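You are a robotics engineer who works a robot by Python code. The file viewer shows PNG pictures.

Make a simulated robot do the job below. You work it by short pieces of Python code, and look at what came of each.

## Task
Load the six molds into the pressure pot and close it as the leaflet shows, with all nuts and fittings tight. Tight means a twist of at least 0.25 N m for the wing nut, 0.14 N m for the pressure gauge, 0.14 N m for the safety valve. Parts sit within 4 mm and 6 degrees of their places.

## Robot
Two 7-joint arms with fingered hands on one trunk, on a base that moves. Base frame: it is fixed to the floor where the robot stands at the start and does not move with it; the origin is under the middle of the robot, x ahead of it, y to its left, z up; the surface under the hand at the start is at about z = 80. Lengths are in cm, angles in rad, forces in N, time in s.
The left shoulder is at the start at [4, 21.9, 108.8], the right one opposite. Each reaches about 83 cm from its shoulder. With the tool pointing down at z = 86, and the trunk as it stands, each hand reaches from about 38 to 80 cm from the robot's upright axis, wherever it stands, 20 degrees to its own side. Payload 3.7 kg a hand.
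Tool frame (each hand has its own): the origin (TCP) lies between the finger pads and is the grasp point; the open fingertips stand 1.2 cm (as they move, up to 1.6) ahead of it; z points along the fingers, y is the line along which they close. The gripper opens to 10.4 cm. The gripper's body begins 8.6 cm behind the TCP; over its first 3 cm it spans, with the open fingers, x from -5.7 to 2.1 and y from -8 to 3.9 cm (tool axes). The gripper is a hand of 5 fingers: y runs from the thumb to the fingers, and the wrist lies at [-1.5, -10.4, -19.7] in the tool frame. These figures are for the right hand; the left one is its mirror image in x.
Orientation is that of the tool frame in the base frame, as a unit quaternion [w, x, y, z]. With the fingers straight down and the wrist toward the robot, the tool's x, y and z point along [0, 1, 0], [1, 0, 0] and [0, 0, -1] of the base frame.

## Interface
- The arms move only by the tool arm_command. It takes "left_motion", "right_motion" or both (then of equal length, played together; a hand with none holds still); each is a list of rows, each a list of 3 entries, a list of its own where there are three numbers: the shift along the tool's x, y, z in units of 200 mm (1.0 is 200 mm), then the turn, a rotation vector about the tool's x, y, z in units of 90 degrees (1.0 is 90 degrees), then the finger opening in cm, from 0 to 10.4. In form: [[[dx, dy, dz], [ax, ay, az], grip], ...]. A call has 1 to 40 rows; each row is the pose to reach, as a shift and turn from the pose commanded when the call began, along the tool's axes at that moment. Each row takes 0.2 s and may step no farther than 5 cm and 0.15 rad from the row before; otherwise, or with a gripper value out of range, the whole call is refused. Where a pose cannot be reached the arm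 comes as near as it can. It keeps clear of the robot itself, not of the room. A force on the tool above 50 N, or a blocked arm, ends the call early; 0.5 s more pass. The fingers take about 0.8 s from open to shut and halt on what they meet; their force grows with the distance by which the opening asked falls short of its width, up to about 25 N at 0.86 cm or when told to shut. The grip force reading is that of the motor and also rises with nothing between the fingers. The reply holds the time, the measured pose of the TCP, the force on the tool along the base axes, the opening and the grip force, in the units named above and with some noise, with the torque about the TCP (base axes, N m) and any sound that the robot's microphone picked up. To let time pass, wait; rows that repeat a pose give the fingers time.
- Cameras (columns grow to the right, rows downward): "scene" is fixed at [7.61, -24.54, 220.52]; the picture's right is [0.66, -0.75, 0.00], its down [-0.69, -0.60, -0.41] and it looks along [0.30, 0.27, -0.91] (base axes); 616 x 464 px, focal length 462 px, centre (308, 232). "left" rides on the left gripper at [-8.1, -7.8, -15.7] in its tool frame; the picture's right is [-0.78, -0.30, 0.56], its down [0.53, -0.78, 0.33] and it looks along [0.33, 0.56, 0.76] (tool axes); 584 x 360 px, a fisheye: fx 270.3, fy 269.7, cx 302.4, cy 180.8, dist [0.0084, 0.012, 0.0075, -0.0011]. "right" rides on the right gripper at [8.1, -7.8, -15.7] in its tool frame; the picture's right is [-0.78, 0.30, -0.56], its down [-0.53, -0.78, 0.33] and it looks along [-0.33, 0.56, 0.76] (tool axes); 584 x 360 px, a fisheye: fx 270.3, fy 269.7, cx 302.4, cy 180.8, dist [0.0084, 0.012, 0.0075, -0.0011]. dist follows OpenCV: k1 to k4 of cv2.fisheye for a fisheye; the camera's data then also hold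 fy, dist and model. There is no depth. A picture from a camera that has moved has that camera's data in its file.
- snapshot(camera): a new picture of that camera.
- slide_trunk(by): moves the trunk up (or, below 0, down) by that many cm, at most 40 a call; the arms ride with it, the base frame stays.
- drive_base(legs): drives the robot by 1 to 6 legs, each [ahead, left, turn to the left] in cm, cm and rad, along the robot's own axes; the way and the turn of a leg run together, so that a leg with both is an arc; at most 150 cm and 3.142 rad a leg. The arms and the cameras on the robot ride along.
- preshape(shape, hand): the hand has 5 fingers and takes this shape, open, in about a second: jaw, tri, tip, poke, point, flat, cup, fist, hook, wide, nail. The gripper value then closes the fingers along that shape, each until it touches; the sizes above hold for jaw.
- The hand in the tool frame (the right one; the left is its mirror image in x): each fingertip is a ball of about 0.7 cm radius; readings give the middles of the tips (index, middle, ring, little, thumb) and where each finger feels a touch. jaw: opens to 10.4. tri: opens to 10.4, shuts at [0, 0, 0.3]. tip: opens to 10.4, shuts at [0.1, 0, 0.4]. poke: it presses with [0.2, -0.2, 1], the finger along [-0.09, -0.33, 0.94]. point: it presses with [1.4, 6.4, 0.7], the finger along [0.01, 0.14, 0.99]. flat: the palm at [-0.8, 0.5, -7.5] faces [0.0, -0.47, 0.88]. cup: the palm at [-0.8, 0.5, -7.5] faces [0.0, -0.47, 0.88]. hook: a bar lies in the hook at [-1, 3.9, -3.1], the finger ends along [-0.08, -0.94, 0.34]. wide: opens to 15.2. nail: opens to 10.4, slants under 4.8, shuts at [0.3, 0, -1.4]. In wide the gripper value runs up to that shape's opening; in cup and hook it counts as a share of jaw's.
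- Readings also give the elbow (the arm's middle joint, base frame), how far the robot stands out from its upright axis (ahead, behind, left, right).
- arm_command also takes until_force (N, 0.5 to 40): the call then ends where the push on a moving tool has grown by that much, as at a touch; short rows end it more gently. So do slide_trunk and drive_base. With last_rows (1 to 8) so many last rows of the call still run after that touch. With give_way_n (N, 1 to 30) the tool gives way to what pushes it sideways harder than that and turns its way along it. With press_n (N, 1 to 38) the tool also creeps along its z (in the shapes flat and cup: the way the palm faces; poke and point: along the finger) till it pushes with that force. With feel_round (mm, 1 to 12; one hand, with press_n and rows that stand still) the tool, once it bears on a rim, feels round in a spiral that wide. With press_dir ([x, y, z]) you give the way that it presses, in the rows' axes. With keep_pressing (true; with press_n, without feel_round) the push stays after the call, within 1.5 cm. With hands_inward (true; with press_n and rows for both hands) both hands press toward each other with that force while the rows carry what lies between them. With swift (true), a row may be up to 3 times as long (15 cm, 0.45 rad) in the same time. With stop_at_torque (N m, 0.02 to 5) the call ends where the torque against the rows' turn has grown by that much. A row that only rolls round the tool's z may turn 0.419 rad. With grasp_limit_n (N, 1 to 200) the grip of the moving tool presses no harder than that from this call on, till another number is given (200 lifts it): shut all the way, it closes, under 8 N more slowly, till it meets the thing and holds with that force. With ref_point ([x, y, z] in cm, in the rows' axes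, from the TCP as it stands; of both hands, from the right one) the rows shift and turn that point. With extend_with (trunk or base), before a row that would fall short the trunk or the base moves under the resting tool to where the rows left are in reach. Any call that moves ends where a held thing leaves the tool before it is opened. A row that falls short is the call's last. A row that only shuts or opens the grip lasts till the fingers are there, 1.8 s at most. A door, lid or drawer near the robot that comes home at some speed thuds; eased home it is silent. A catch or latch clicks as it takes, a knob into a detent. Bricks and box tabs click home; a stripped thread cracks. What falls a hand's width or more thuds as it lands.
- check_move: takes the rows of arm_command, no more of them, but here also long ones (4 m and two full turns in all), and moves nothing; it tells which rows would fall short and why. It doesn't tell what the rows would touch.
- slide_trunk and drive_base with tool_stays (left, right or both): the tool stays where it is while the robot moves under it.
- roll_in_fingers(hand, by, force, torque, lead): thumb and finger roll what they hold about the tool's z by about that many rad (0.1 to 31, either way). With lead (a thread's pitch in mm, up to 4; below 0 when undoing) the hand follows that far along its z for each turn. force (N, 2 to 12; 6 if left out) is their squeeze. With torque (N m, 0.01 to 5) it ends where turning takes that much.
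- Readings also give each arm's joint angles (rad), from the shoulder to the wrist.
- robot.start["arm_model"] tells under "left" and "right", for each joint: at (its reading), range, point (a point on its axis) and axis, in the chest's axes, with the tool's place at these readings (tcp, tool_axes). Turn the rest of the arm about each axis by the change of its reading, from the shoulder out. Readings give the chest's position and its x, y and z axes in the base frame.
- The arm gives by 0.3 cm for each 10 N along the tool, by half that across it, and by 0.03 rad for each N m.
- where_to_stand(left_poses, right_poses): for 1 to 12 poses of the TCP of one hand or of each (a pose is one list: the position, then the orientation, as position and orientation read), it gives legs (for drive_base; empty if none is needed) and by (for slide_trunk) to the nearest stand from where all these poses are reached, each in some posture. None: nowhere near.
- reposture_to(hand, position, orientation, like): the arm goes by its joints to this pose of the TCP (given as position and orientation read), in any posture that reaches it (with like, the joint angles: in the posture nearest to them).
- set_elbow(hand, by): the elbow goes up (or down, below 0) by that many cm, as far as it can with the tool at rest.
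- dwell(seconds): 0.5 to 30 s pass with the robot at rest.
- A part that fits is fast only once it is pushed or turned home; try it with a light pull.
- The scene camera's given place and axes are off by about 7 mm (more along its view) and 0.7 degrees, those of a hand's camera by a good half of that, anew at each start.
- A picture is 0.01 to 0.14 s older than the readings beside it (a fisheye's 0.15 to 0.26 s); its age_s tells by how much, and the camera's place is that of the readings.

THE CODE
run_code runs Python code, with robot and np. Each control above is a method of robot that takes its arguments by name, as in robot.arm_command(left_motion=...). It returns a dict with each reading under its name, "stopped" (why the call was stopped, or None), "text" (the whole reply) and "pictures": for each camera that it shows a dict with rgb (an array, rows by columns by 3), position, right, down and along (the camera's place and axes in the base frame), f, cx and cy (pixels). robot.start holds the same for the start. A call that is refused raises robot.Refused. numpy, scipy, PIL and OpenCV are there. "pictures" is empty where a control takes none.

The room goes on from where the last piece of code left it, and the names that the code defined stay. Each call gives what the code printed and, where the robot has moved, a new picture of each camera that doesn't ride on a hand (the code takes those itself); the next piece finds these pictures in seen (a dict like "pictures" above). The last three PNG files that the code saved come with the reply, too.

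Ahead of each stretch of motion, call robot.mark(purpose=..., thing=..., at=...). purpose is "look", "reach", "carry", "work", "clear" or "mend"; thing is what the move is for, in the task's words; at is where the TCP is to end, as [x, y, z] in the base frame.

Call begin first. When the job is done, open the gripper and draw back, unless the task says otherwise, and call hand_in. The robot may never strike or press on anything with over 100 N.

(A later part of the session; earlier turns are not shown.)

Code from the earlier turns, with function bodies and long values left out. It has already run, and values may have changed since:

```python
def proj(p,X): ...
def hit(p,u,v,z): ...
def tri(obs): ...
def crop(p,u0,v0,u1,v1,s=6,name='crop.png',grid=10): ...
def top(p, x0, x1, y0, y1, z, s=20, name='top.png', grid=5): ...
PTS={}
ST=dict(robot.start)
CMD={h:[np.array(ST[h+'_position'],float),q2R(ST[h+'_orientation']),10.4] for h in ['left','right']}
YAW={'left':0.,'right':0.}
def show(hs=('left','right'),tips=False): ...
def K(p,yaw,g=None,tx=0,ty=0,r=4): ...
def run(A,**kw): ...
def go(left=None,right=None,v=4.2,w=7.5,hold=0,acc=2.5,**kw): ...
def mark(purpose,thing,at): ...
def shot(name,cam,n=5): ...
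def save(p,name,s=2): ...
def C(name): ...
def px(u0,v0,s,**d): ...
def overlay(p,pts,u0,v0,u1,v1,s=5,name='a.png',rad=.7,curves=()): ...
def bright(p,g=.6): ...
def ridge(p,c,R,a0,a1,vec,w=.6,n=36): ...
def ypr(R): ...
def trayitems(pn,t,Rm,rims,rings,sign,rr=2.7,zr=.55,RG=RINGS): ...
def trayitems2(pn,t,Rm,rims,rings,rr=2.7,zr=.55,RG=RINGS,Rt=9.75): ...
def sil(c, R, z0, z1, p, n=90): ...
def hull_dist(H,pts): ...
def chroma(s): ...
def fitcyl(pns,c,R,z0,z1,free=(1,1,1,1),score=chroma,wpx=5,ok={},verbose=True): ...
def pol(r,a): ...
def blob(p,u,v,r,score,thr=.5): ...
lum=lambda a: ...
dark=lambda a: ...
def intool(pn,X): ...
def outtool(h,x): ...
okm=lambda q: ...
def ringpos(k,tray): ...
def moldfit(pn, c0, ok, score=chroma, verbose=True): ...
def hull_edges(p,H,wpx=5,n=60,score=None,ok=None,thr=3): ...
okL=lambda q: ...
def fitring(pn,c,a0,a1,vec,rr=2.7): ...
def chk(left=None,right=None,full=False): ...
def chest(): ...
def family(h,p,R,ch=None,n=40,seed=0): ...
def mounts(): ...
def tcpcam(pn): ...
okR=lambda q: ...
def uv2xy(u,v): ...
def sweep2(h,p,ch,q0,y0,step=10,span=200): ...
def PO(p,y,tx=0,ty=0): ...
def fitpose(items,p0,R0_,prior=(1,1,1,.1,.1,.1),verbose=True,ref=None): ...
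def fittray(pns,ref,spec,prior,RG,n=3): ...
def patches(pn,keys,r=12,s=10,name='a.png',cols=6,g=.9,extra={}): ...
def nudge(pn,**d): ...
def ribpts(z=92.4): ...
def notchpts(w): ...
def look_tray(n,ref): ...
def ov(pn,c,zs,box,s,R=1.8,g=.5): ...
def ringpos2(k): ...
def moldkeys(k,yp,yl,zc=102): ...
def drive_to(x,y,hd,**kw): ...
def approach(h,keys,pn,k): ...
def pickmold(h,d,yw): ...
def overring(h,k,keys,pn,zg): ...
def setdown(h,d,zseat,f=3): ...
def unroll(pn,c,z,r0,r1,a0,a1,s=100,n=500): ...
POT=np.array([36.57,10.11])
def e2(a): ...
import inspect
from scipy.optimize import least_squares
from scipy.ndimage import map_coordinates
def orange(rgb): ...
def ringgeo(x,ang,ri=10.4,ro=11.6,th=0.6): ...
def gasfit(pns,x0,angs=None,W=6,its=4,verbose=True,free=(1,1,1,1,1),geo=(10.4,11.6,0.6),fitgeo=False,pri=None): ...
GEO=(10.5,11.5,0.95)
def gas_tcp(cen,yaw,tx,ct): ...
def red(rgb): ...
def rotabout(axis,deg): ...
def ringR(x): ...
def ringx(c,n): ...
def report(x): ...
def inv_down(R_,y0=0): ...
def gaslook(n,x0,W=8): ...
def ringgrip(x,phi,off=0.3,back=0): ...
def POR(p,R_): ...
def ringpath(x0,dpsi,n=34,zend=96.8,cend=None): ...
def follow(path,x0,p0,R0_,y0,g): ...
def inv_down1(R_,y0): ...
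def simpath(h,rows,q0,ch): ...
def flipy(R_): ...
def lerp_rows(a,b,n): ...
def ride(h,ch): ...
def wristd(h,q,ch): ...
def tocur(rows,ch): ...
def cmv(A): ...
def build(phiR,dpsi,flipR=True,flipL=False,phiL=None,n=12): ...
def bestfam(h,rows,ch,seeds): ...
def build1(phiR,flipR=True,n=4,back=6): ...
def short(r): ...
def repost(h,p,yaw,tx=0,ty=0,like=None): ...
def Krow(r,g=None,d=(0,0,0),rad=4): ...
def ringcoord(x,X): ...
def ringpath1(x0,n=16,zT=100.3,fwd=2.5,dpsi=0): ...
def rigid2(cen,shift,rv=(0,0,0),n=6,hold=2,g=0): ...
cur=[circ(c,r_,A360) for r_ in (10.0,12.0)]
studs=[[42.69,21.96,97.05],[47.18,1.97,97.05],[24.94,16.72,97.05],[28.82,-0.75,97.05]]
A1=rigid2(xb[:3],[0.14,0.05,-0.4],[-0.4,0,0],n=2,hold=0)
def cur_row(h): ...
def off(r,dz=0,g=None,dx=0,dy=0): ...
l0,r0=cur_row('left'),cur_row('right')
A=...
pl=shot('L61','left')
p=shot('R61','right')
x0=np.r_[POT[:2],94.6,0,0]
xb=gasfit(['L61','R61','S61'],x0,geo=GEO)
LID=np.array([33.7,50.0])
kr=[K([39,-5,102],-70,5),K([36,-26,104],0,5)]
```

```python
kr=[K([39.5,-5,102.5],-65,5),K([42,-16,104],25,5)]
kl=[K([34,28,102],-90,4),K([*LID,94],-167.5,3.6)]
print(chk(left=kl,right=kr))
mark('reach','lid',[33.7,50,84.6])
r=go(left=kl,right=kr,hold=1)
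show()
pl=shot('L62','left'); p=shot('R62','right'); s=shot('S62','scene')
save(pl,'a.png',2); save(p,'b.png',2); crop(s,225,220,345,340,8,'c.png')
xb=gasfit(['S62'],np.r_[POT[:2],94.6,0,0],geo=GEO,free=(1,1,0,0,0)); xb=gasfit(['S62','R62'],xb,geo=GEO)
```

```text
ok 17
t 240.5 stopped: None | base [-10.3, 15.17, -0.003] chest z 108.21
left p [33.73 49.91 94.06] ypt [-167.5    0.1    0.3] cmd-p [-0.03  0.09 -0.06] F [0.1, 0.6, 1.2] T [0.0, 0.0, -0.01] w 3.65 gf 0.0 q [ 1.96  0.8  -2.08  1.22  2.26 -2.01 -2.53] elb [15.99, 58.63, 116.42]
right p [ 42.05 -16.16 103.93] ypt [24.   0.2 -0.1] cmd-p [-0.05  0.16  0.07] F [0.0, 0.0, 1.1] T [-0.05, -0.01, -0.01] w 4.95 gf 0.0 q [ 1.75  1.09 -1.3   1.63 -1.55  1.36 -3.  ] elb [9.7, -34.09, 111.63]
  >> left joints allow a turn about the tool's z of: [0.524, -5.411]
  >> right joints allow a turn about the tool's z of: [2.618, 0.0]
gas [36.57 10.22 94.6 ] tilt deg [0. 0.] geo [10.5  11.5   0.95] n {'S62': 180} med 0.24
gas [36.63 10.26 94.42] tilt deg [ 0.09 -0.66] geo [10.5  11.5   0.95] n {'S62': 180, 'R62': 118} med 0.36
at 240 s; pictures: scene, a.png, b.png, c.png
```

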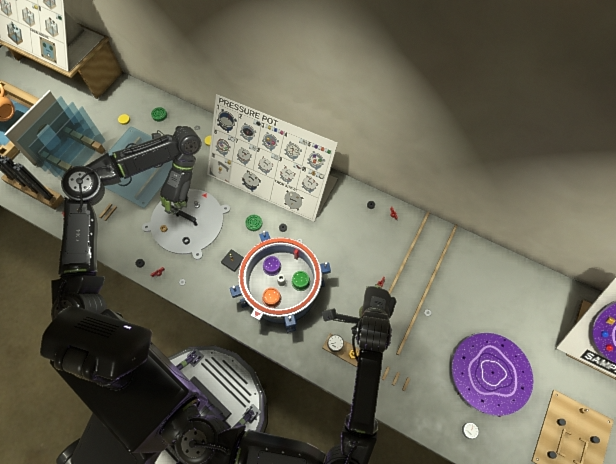

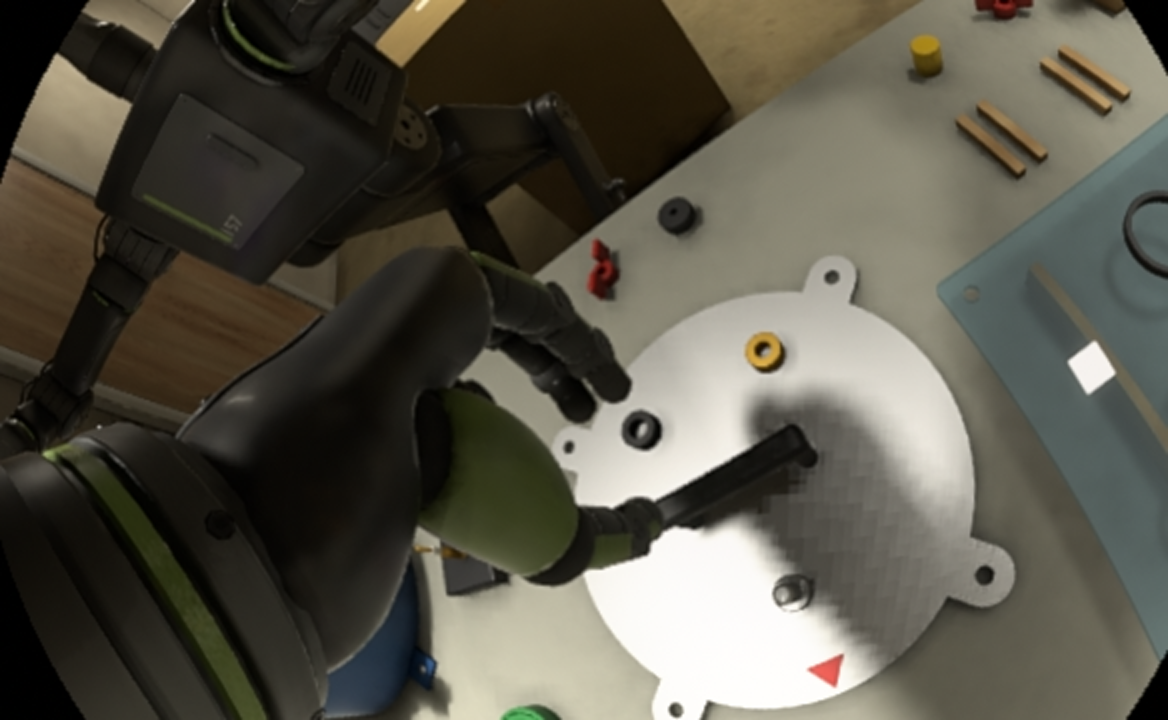

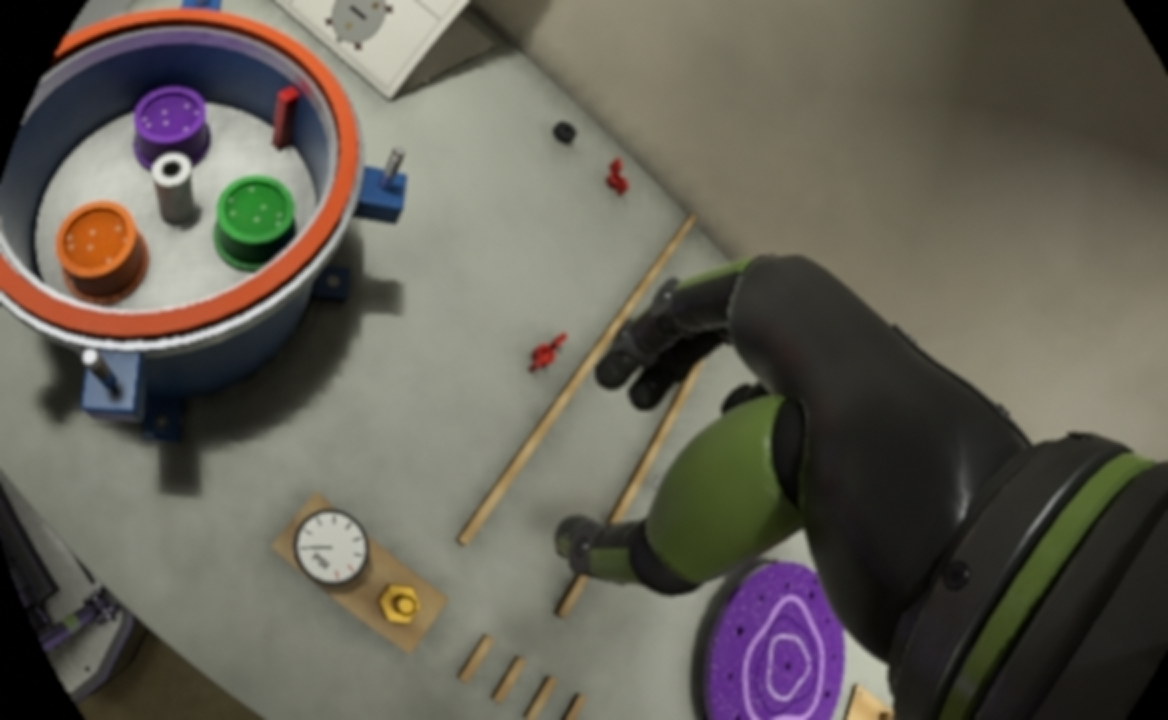

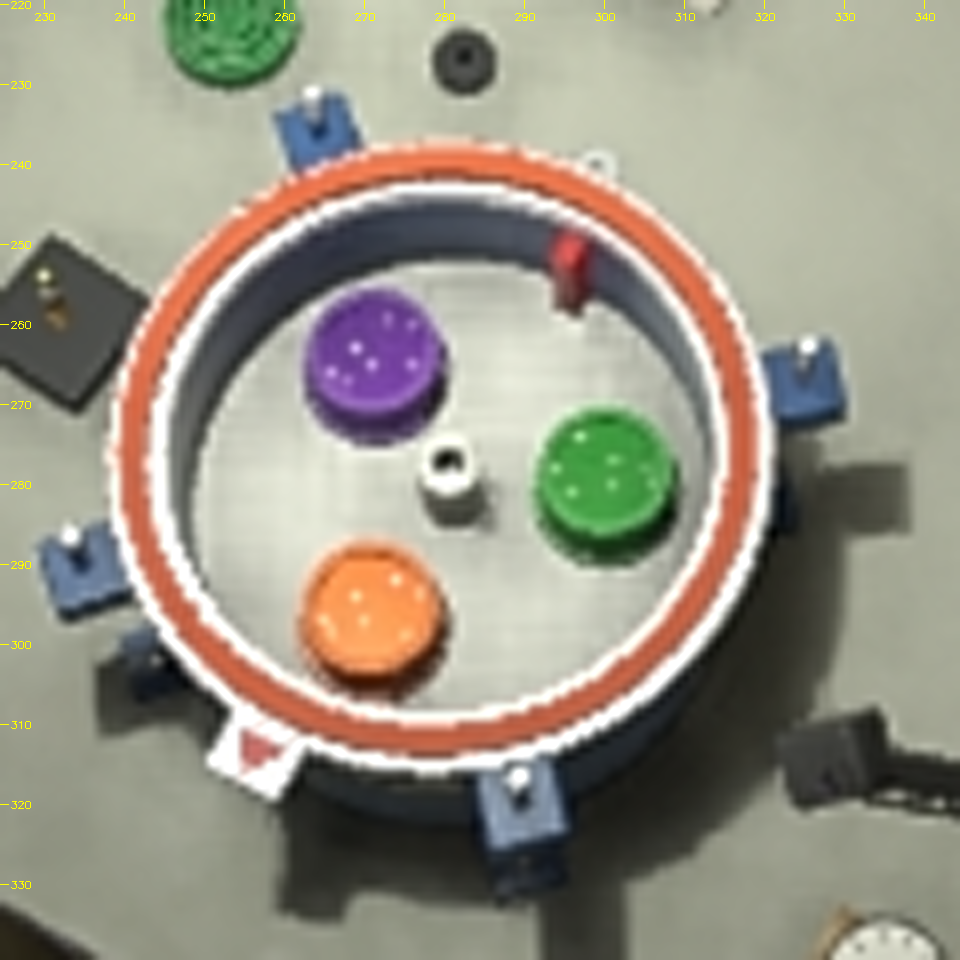

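```python
H0=dict(FR=[45.05,43.78,81.05],NR=[27.25,38.61,81.0],FL=[41.24,61.37,81.02],NL=[22.2,56.7,81.0])
obs={}
for pn in ('L62','L50','R50','R46','L58','L53'):
    p=C(pn); out={}
    for k,X in H0.items():
        u,v=proj(p,X)
        if 6<u<578 and 6<v<354:
            d=np.linalg.norm(np.array(X)-p['position']); rr=0.95/d*270
            b=blob(p,u,v,rr,dark); b=blob(p,b[0],b[1],rr,dark); obs.setdefault(k,[]).append((pn,b[0],b[1])); out[k]=hit(p,b[0],b[1],81.0)[:2].round(2).tolist()
    print(pn,out)
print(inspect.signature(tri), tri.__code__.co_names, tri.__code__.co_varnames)
top(C('L62'),18,50,34,66,81.0,32,'a.png'); top(C('L62'),27,41,43,57,85.0,60,'b.png',1); top(C('L50'),27,41,43,57,85.0,60,'c.png',1)
```

```text
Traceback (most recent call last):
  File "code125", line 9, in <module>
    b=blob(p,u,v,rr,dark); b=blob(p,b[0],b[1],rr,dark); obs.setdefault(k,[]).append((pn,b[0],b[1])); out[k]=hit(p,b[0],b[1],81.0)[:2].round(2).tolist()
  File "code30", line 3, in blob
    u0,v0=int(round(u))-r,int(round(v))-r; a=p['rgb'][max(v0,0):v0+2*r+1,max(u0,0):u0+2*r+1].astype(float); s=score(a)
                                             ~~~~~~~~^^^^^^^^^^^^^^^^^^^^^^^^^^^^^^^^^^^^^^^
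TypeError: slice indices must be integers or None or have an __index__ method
at 240 s; pictures: none, as the robot has not moved
```

```python
def spot(p,X,rad,sign=-1,it=3,z=None,thr=0.5):
    """centre of a dark (sign -1) or bright spot on the horizontal plane through X; returns xyz, diameter"""
    X=np.array(X,float); g=p['rgb'].astype(float).mean(2)
    a=np.linspace(-rad,rad,41); gx,gy=np.meshgrid(a,a); m=np.hypot(gx,gy)<=rad; rim=m&(np.hypot(gx,gy)>0.85*rad)
    for _ in range(it):
        U=proj(p,np.stack([X[0]+gx,X[1]+gy,0*gx+X[2]],-1)); v=map_coordinates(g,[U[...,1],U[...,0]],order=1,mode='nearest')*sign
        Ab=np.c_[np.ones(rim.sum()),gx[rim],gy[rim]]; co=np.linalg.lstsq(Ab,v[rim],rcond=None)[0]; d=(v-co[0]-co[1]*gx-co[2]*gy)*m
        w=np.clip((d/d.max()-thr+0.15)/0.3,0,1)
        X[0]+=(w*gx).sum()/w.sum(); X[1]+=(w*gy).sum()/w.sum()
    return X,2*np.sqrt(w.sum()*(a[1]-a[0])**2/np.pi)
def inview(p,X,m=8):
    u,v=proj(p,X); return m<u<p['rgb'].shape[1]-m and m<v<p['rgb'].shape[0]-m and (np.array(X)-p['position'])@p['along']>0
obs={}
for pn in ('L62','L50','R50','R46','S51'):
    p=C(pn); out={}
    for k,X in H0.items():
        if inview(p,X,5):
            Y,d=spot(p,X,1.0); obs.setdefault(k,[]).append((pn,Y)); out[k]=(Y[:2].round(2).tolist(),round(float(d),2))
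    print(pn,out)
top(C('L62'),18,50,34,66,81.0,32,'a.png'); top(C('L62'),27,41,43,57,85.0,60,'b.png',1); top(C('L50'),27,41,43,57,85.0,60,'c.png',1)
```

```text
L62 {'NR': ([27.08, 38.71], 0.85), 'FL': ([41.13, 61.56], 0.91), 'NL': ([22.31, 56.63], 0.88)}
L50 {'FR': ([45.11, 43.7], 1.33), 'NR': ([27.19, 38.71], 0.82), 'FL': ([41.12, 61.38], 0.86), 'NL': ([22.33, 56.61], 1.02)}
R50 {'FR': ([45.16, 43.79], 0.88), 'NR': ([27.35, 38.57], 0.85), 'FL': ([41.38, 61.29], 0.99), 'NL': ([22.14, 56.69], 1.27)}
R46 {'FR': ([45.15, 43.6], 0.92), 'NR': ([27.38, 38.4], 0.86), 'NL': ([21.96, 56.42], 1.21)}
S51 {'FR': ([45.07, 43.81], 0.85), 'NR': ([27.25, 38.61], 0.88), 'FL': ([41.2, 61.3], 0.76), 'NL': ([22.28, 56.77], 0.95)}
at 240 s; pictures: a.png, b.png, c.png
```

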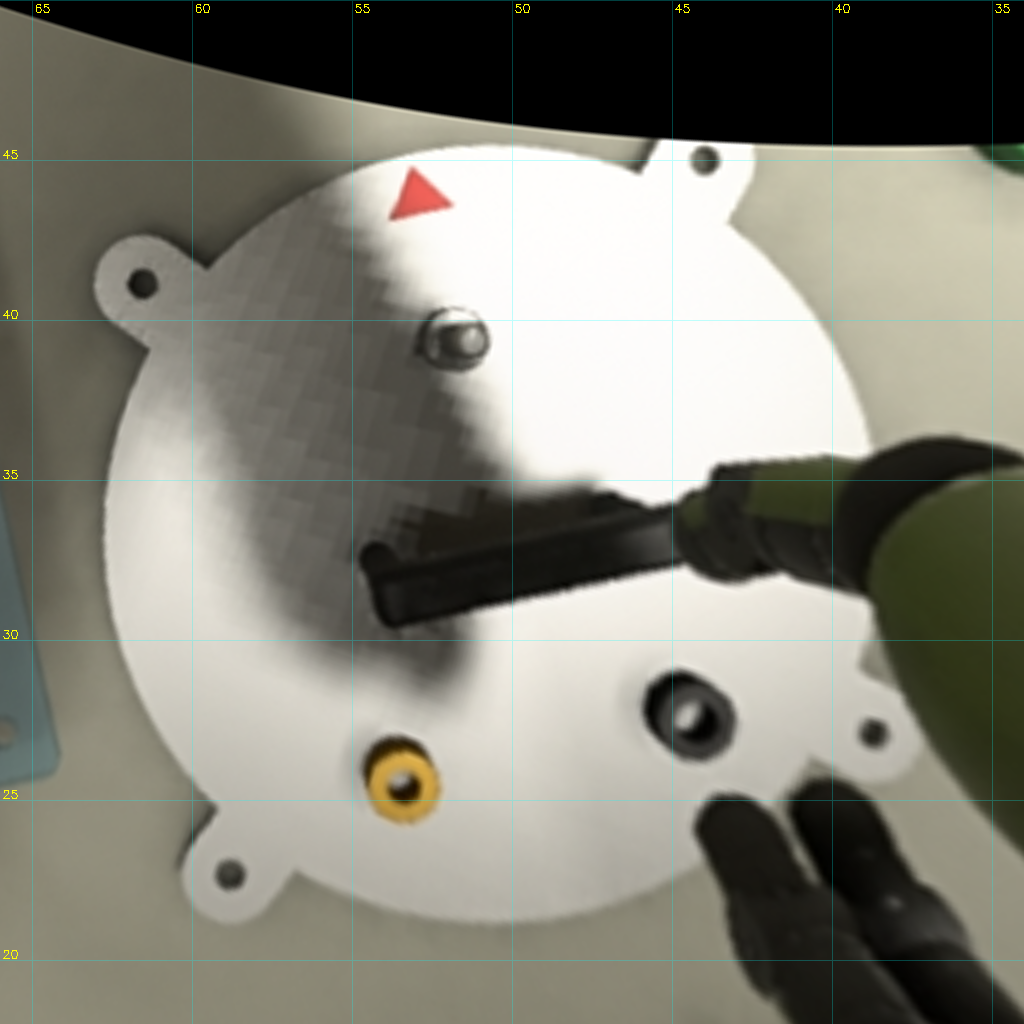

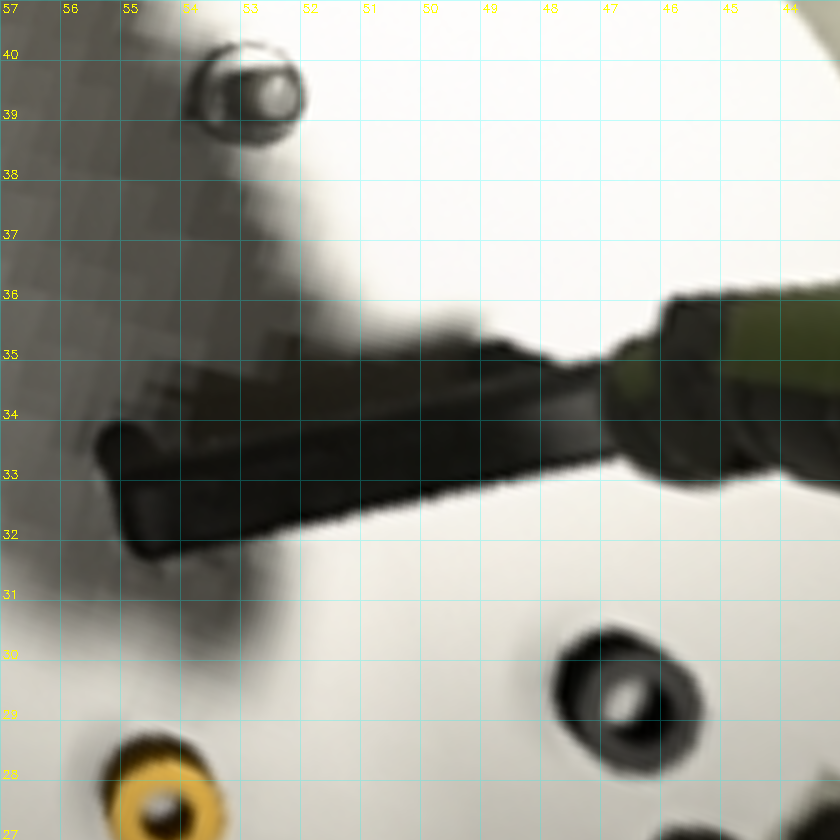

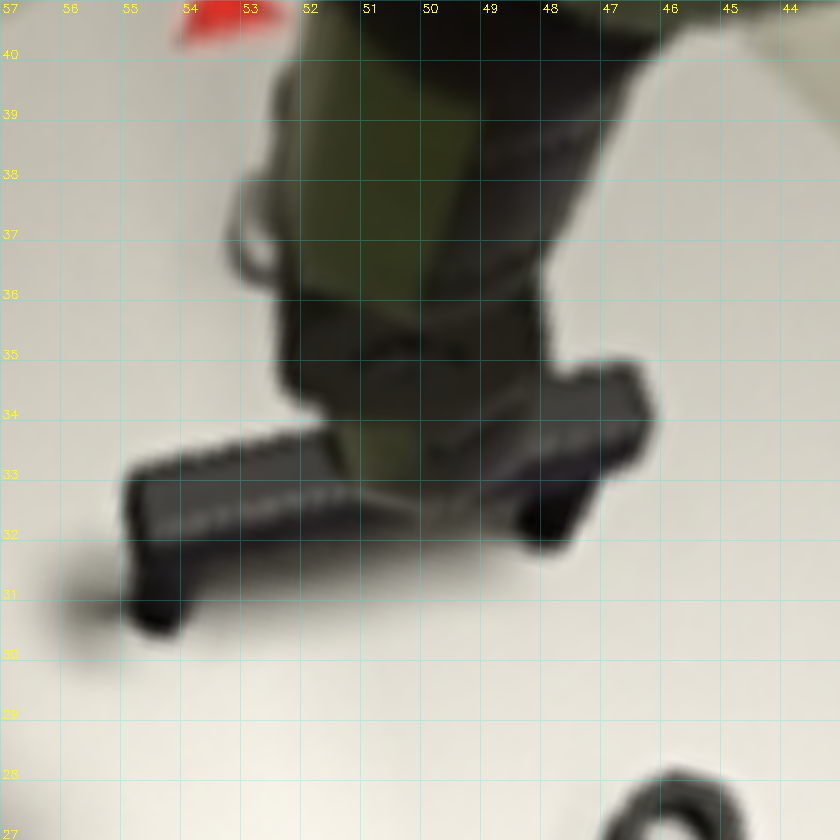

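```python
H0['NL']=[22.7,58.8,81.0]
HP={}
for k,X in H0.items():
    L=[]
    for pn in ('L62','L50','R50','S51'):
        p=C(pn)
        if inview(p,X,3) and not (pn=='L50' and k=='FR'): L.append(spot(p,X,1.0)[0])
    HP[k]=np.mean(L,0); print(k,np.round(L,2)[:,:2].tolist())
def fitpat(pts,angs,R=None):
    P_=np.array(pts)[:,:2]; a=np.radians(angs)
    f=lambda y:(np.c_[y[0]+(R or y[3])*np.cos(a+np.radians(y[2])),y[1]+(R or y[3])*np.sin(a+np.radians(y[2]))]-P_).ravel()
    y0=[*P_.mean(0),np.degrees(np.arctan2(*(P_[0]-P_.mean(0))[::-1]))-angs[0],13.4]
    so=least_squares(f,y0); return so.x,np.abs(so.fun).max()
print(fitpat([HP[k] for k in ('NR','NL','FR','FL')],[50,-50,138,-138]))
print(fitpat(studs,[50,-50,138,-138]))
P,Rm=tcpcam('L62'); print(P,inv_down1(Rm,-167))
```

```text
FR [[44.99, 43.99], [45.16, 43.79], [45.07, 43.81]]
NR [[27.08, 38.71], [27.19, 38.71], [27.35, 38.57], [27.25, 38.61]]
FL [[41.13, 61.56], [41.12, 61.38], [41.38, 61.29], [41.2, 61.3]]
NL [[22.66, 58.81], [22.76, 58.69], [22.99, 58.53], [22.86, 58.56]]
(array([  33.42,   50.49, -167.6 ,   13.39]), np.float64(0.018671059242542754))
(array([36.56, 10.12, 12.52, 13.36]), np.float64(0.035429580373019576))
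[33.56 50.03 94.19] [-167.48    0.01    0.25]
at 240 s; pictures: none, as the robot has not moved
```

```python
tgt=CMD['left'][0]+np.array([33.36,50.6,84.95])-P
mark('reach','lid',list(tgt))
r=go(left=[K(tgt+[0,0,4],-167.6,3.4),K(tgt,-167.6,3.4)],v=2.5,hold=2)
show('left',True)
pl=shot('L63','left'); P,Rm=tcpcam('L63'); print(P)
def box(c,yaw,dx,dy,z0,z1):
    ex=np.r_[e2(yaw)[:2],0]; ey=np.r_[e2(yaw+90)[:2],0]; cs=[]
    t=np.linspace(-1,1,25)[:,None]
    for z in (z0,z1):
        for sg in (-1,1):
            cs.append(np.r_[c[:2],z]+sg*dx*ex+t*dy*ey); cs.append(np.r_[c[:2],z]+sg*dy*ey+t[::6]*dx*ex)
    return cs
tipsW=[P+Rm@np.array(t) for t in np.array(ST['left_fingertips'])[[0,1,4]]]
overlay(pl,tipsW,220,120,420,300,6,'a.png',rad=0.55,curves=box([33.4,50.55],12.4,0.62,4.4,84.15,85.35))
```

```text
t 242.3 stopped: None | base [-10.3, 15.17, -0.003] chest z 108.55
left p [33.76 50.5  84.72] ypt [-167.5    0.1    0.3] cmd-p [-0.26  0.07  0.04] F [0.1, 0.5, -0.2] T [0.03, 0.0, 0.04] w 3.56 gf 0.0 q [ 1.78  0.82 -2.09  1.22  2.17 -1.84 -2.6 ] elb [16.52, 58.8, 112.22]
  tips [[-0.88, 2.46, 0.36], [0.86, 2.31, 0.24], [2.54, -0.66, -5.65], [3.6, -0.8, -6.16], [-0.03, -2.53, 0.3]]
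  >> left_mean force: [0.08, 0.35, -0.31]
  >> right_mean force: [-0.26, 0.14, -0.14]
  >> left joints allow a turn about the tool's z of: [0.524, -5.236]
[33.63 50.48 84.78]
at 242 s; pictures: scene, a.png
```

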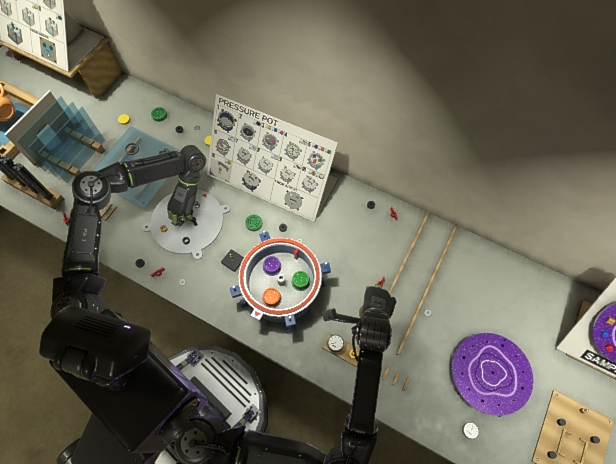

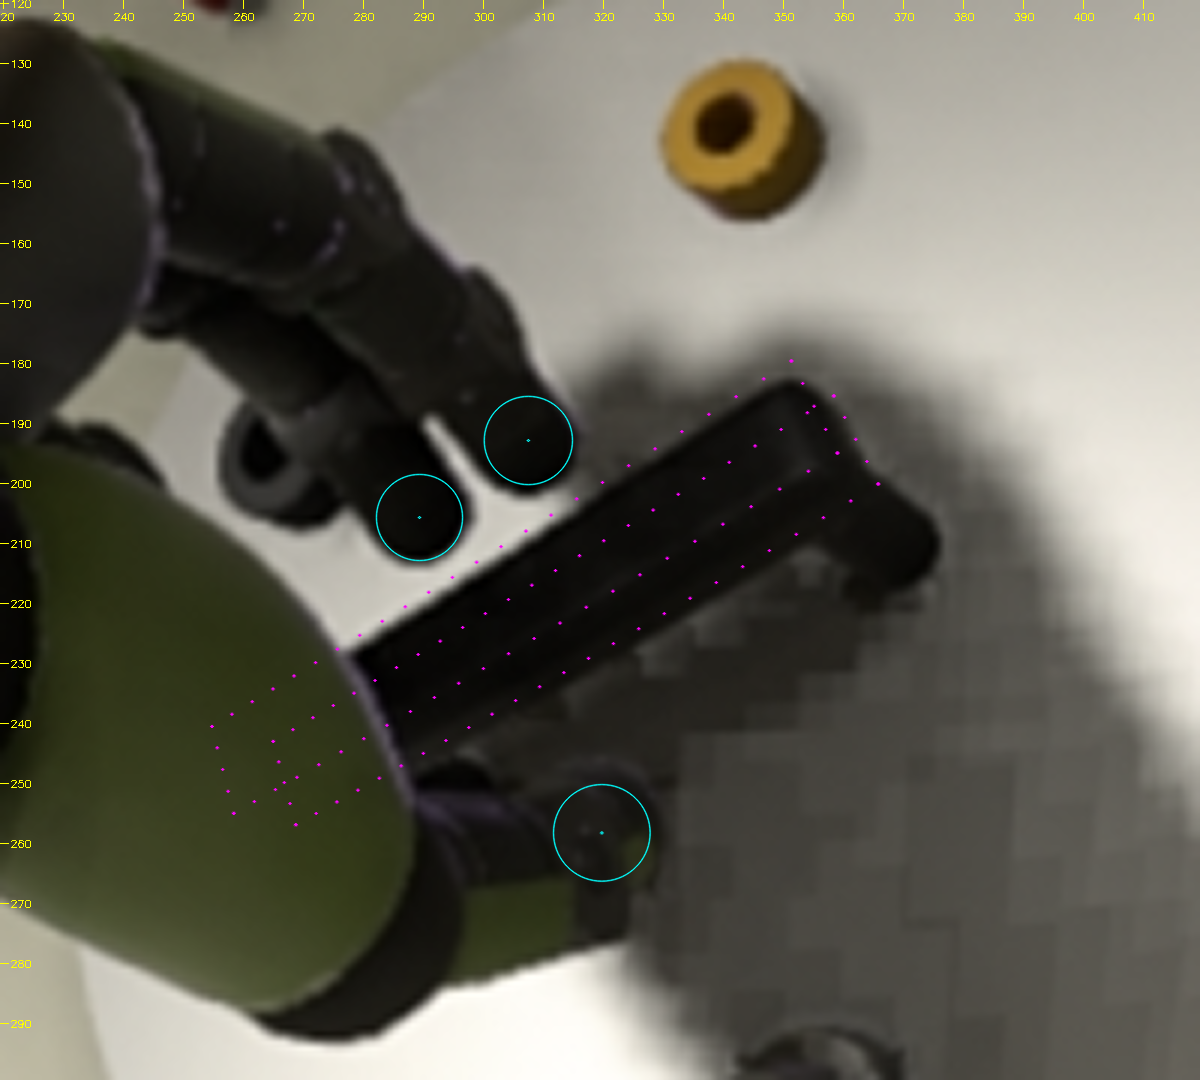

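```python
l0=cur_row('left')
A={'left':np.array([off(l0,0.05,2.2,dx=-0.1),off(l0,0.1,1.6,dx=-0.17),off(l0,0.1,0,dx=-0.17),off(l0,0.1,0,dx=-0.17)])}
run(A,grasp_limit_n=20); show('left',True)
pl=shot('L64','left')
mark('carry','lid',[36.57,10.11,99])
l0=cur_row('left')
r=go(left=[Krow(off(l0,5))],v=1.5,acc=0.6,hold=3)
show('left',True)
pl=shot('L65','left'); s=shot('S65','scene')
save(C('L64'),'a.png',2); save(pl,'b.png',2)
```

```text
t 244.4 stopped: None | base [-10.3, 15.17, -0.003] chest z 108.55
left p [33.5  50.45 84.93] ypt [-167.5   -0.1    0.2] cmd-p [-0.17  0.12 -0.07] F [-0.6, -0.9, 0.9] T [0.02, 0.05, 0.0] w 1.33 gf 20.4 q [ 1.78  0.82 -2.09  1.23  2.17 -1.84 -2.59] elb [16.54, 58.94, 112.37]
  tips [[-0.91, 1.23, 0.49], [0.83, 1.34, 0.34], [2.42, -0.74, -6.26], [3.65, -0.77, -6.85], [-0.14, -1.31, 0.15]]
  >> left_mean force: [-0.06, -0.13, -0.07]
  >> left_touch: [[-0.87, 0.8, 0.43], [0.82, 0.77, 0.36], -, -, [-0.13, -0.82, 0.18]]
  >> right_mean force: [-0.15, -0.3, -0.08]
  >> left joints allow a turn about the tool's z of: [0.524, -5.236]
t 245.6 stopped: stopped in row 4 (left hand): the held thing left the tool; the commanded pose is now the measured one | base [-10.3, 15.17, -0.003] chest z 108.25
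left p [33.54 50.39 87.91] ypt [-167.5    0.1    0.3] cmd-p [0. 0. 0.] F [0.1, -0.4, 0.3] T [-0.01, 0.03, -0.03] w 0.0 gf 12.7 q [ 1.86  0.82 -2.1   1.24  2.21 -1.89 -2.57] elb [16.3, 58.9, 114.07]
  tips [[-0.95, 0.54, 0.49], [0.87, 0.45, 0.42], [2.46, -0.75, -5.47], [3.6, -0.83, -6.23], [0.01, -0.57, 0.33]]
  >> left joints allow a turn about the tool's z of: [0.524, -5.236]
  >> stopped in row 4 (left hand): the held thing left the tool; the commanded pose is now the measured one
at 246 s; pictures: scene, a.png, b.png
```

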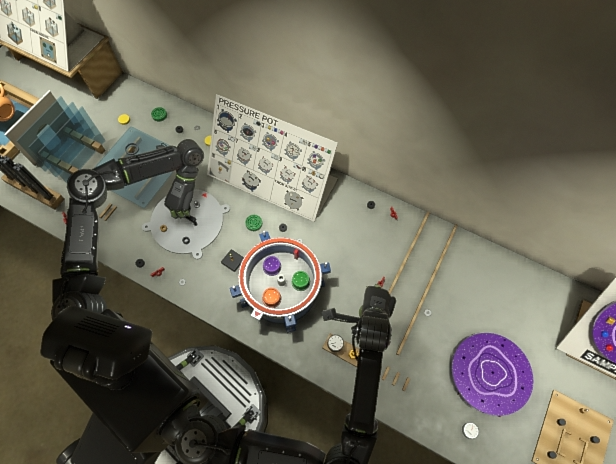

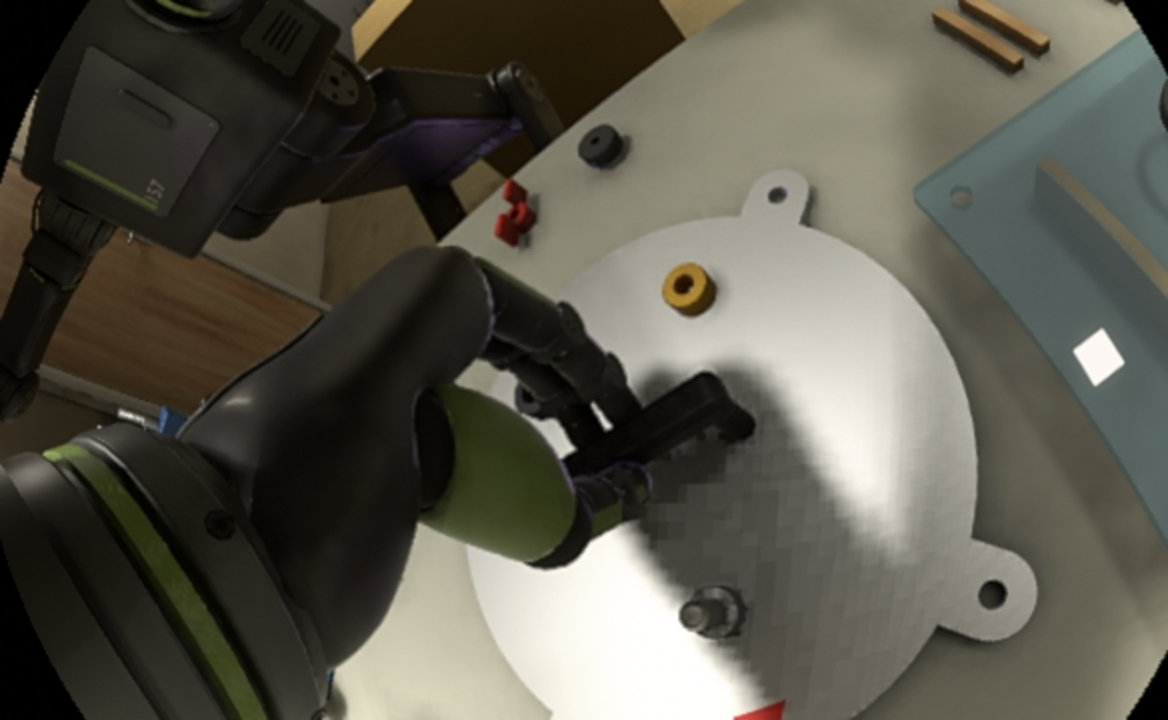

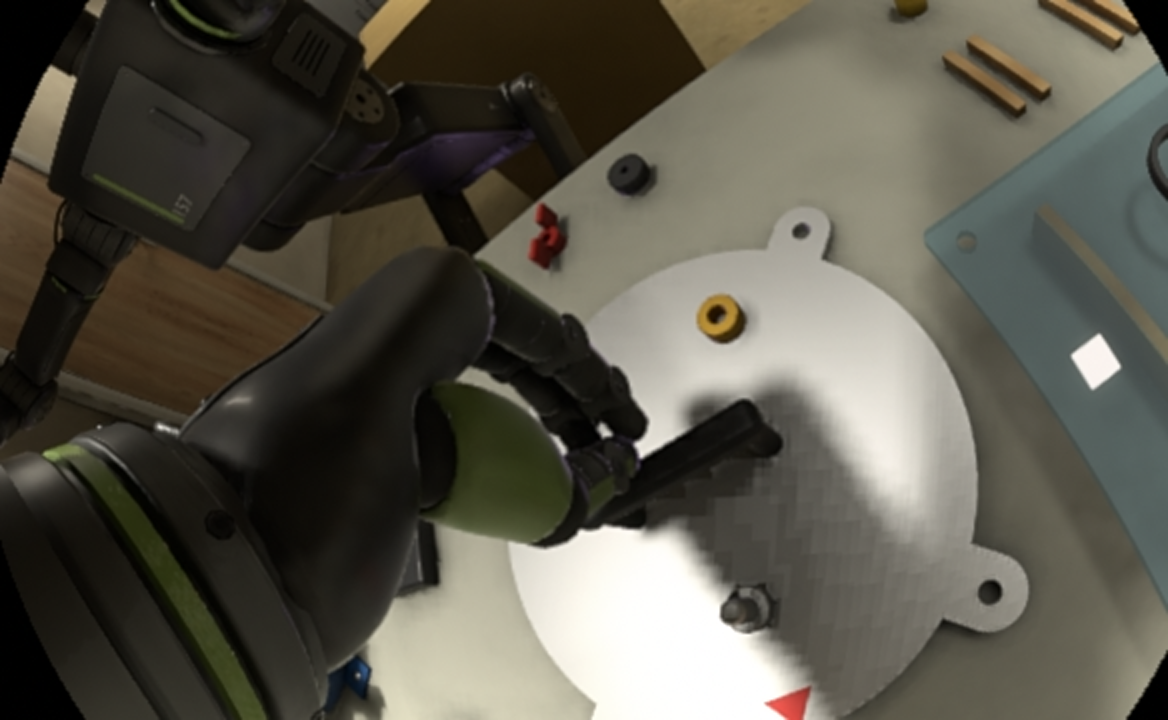

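```python
for pn in ('L64','L65','S65'):
    p=C(pn); print(pn,{k:spot(p,X,1.0)[0][:2].round(2).tolist() for k,X in HP.items() if inview(p,X,5) and not(pn[0]=='L' and k=='NR')})
P,Rm=tcpcam('L65'); print(P)
```

```text
L64 {'FL': [41.09, 61.44], 'NL': [22.72, 58.66]}
L65 {'FL': [41.22, 61.51], 'NL': [22.97, 58.8]}
S65 {'FR': [45.06, 43.89], 'NR': [27.27, 38.66], 'FL': [41.7, 61.35], 'NL': [22.88, 58.65]}
[33.29 50.41 87.9 ]
at 246 s; pictures: none, as the robot has not moved
```

```python
l0=cur_row('left'); d=np.array([33.45,50.6,83.05])-P
mark('mend','lid',list(l0[:3]+d))
A={'left':np.array([off(l0,0,2.0),off(l0,-0.1,3.6,d[0]/2,d[1]/2),off(l0,-0.5,3.6,d[0],d[1]),off(l0,-1.8,3.6,d[0],d[1]),off(l0,-3.4,3.6,d[0],d[1]),off(l0,d[2]+0.3,3.6,d[0],d[1]),off(l0,d[2],3.6,d[0],d[1])])}
run(A,until_force=5); show('left',True)
if ST.get('stopped') is None:
    l0=cur_row('left')
    run({'left':np.array([off(l0,0,2.0),off(l0,0,0),off(l0,0,0)])},grasp_limit_n=200); show('left',True)
pl=shot('L66','left'); print(tcpcam('L66')[0]); crop(bright(pl),220,120,420,300,6,'a.png')
```

```text
t 249.1 stopped: None | base [-10.3, 15.17, -0.003] chest z 108.25
left p [33.59 50.65 83.04] ypt [-167.5    0.1    0.3] cmd-p [ 0.11 -0.07  0.02] F [-0.4, 0.1, -0.2] T [-0.01, 0.01, -0.03] w 3.57 gf 0.2 q [ 1.75  0.81 -2.09  1.21  2.16 -1.81 -2.61] elb [17.09, 58.51, 111.51]
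  tips [[-0.92, 2.5, 0.39], [0.8, 2.44, 0.41], [2.46, -0.75, -5.47], [3.6, -0.83, -6.23], [0.06, -2.64, 0.39]]
  >> left joints allow a turn about the tool's z of: [0.524, -5.236]
t 251.8 stopped: None | base [-10.3, 15.18, -0.003] chest z 108.18
left p [33.5 50.8 82.8] ypt [-167.5   -0.1    0.1] cmd-p [ 0.2  -0.22  0.26] F [0.2, 1.1, 0.1] T [0.04, 0.01, 0.0] w 0.15 gf 25.2 q [ 1.75  0.81 -2.09  1.21  2.16 -1.81 -2.61] elb [17.09, 58.51, 111.51]
  tips [[-0.71, 0.51, 0.4], [1.17, -0.09, 0.14], [2.52, -0.74, -6.27], [3.6, -0.7, -6.78], [0.09, -0.62, 0.11]]
  >> left_mean force: [-0.08, 0.24, -0.11]
  >> left_touch: [[-0.79, 0.96, -1.02], [1.19, 0.54, -0.75], -, -, [0.12, -0.71, -0.94]]
  >> right_mean force: [-0.2, 0.01, 0.1]
  >> left joints allow a turn about the tool's z of: [0.524, -5.236]
[33.49 50.87 82.88]
at 252 s; pictures: scene, a.png
```

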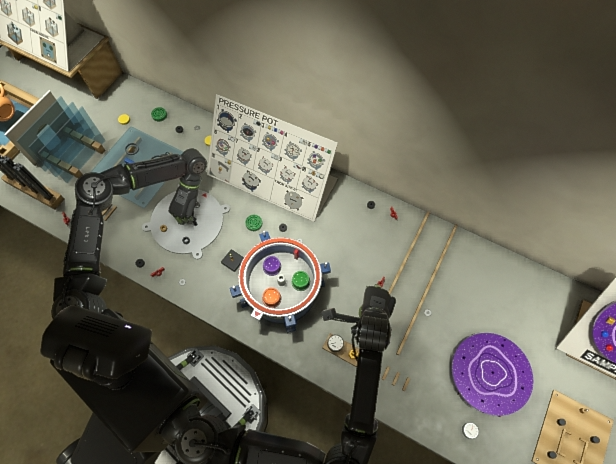

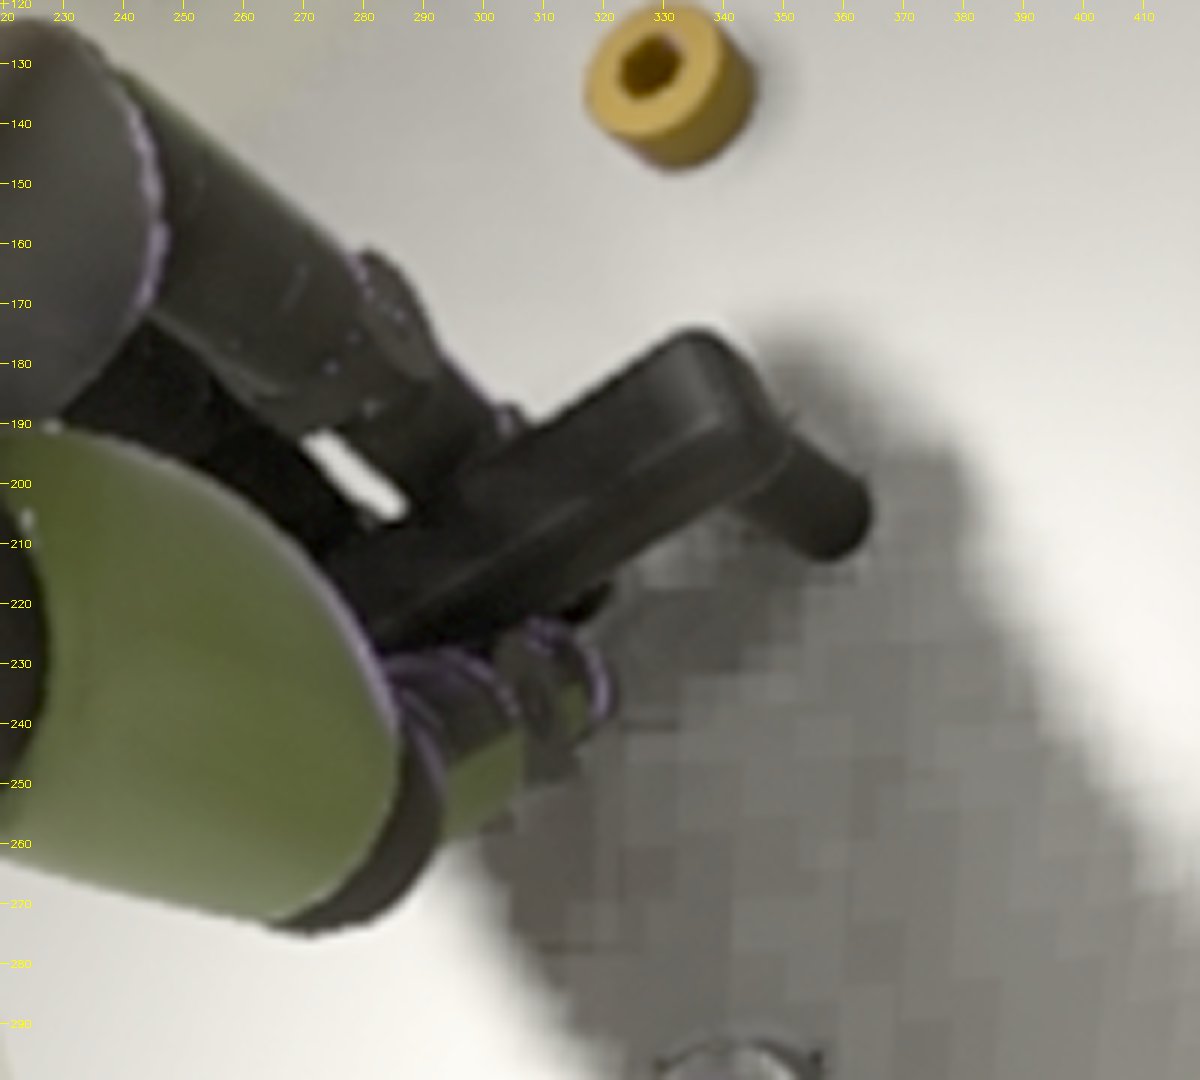

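```python
l0=cur_row('left')
mark('carry','lid',[36.57,10.11,97])
A={'left':np.array([off(l0,z) for z in (0.2,0.5,0.9,1.3,1.7,2.0,2.2,2.2,2.2,2.2)])}
run(A); show('left',True)
pl=shot('L67','left'); s=shot('S67','scene'); P,Rm=tcpcam('L67'); print(P)
save(pl,'a.png',2); crop(s,135,170,245,275,9,'b.png')
```

```text
t 255.0 stopped: None | base [-10.3, 15.17, -0.003] chest z 108.18
left p [33.53 50.49 85.43] ypt [-167.5    0.1    0.3] cmd-p [ 0.17  0.09 -0.17] F [-0.1, -0.1, -11.5] T [0.03, -0.03, 0.02] w 0.02 gf 24.8 q [ 1.79  0.83 -2.07  1.23  2.17 -1.86 -2.58] elb [16.0, 58.9, 112.08]
  tips [[-0.78, 0.49, 0.36], [0.69, 0.11, 0.07], [2.62, -0.43, -6.61], [3.71, -0.65, -7.1], [0.08, -0.81, 0.26]]
  >> left_mean force: [-0.03, 0.07, -11.41]
  >> left_touch: [[-0.78, 0.83, -1.01], [0.54, 1.11, -1.01], -, -, [0.12, -0.47, -0.58]]
  >> right_mean force: [0.03, 0.05, -0.06]
  >> left joints allow a turn about the tool's z of: [0.524, -5.236]
[33.35 50.63 85.44]
at 255 s; pictures: scene, a.png, b.png
```

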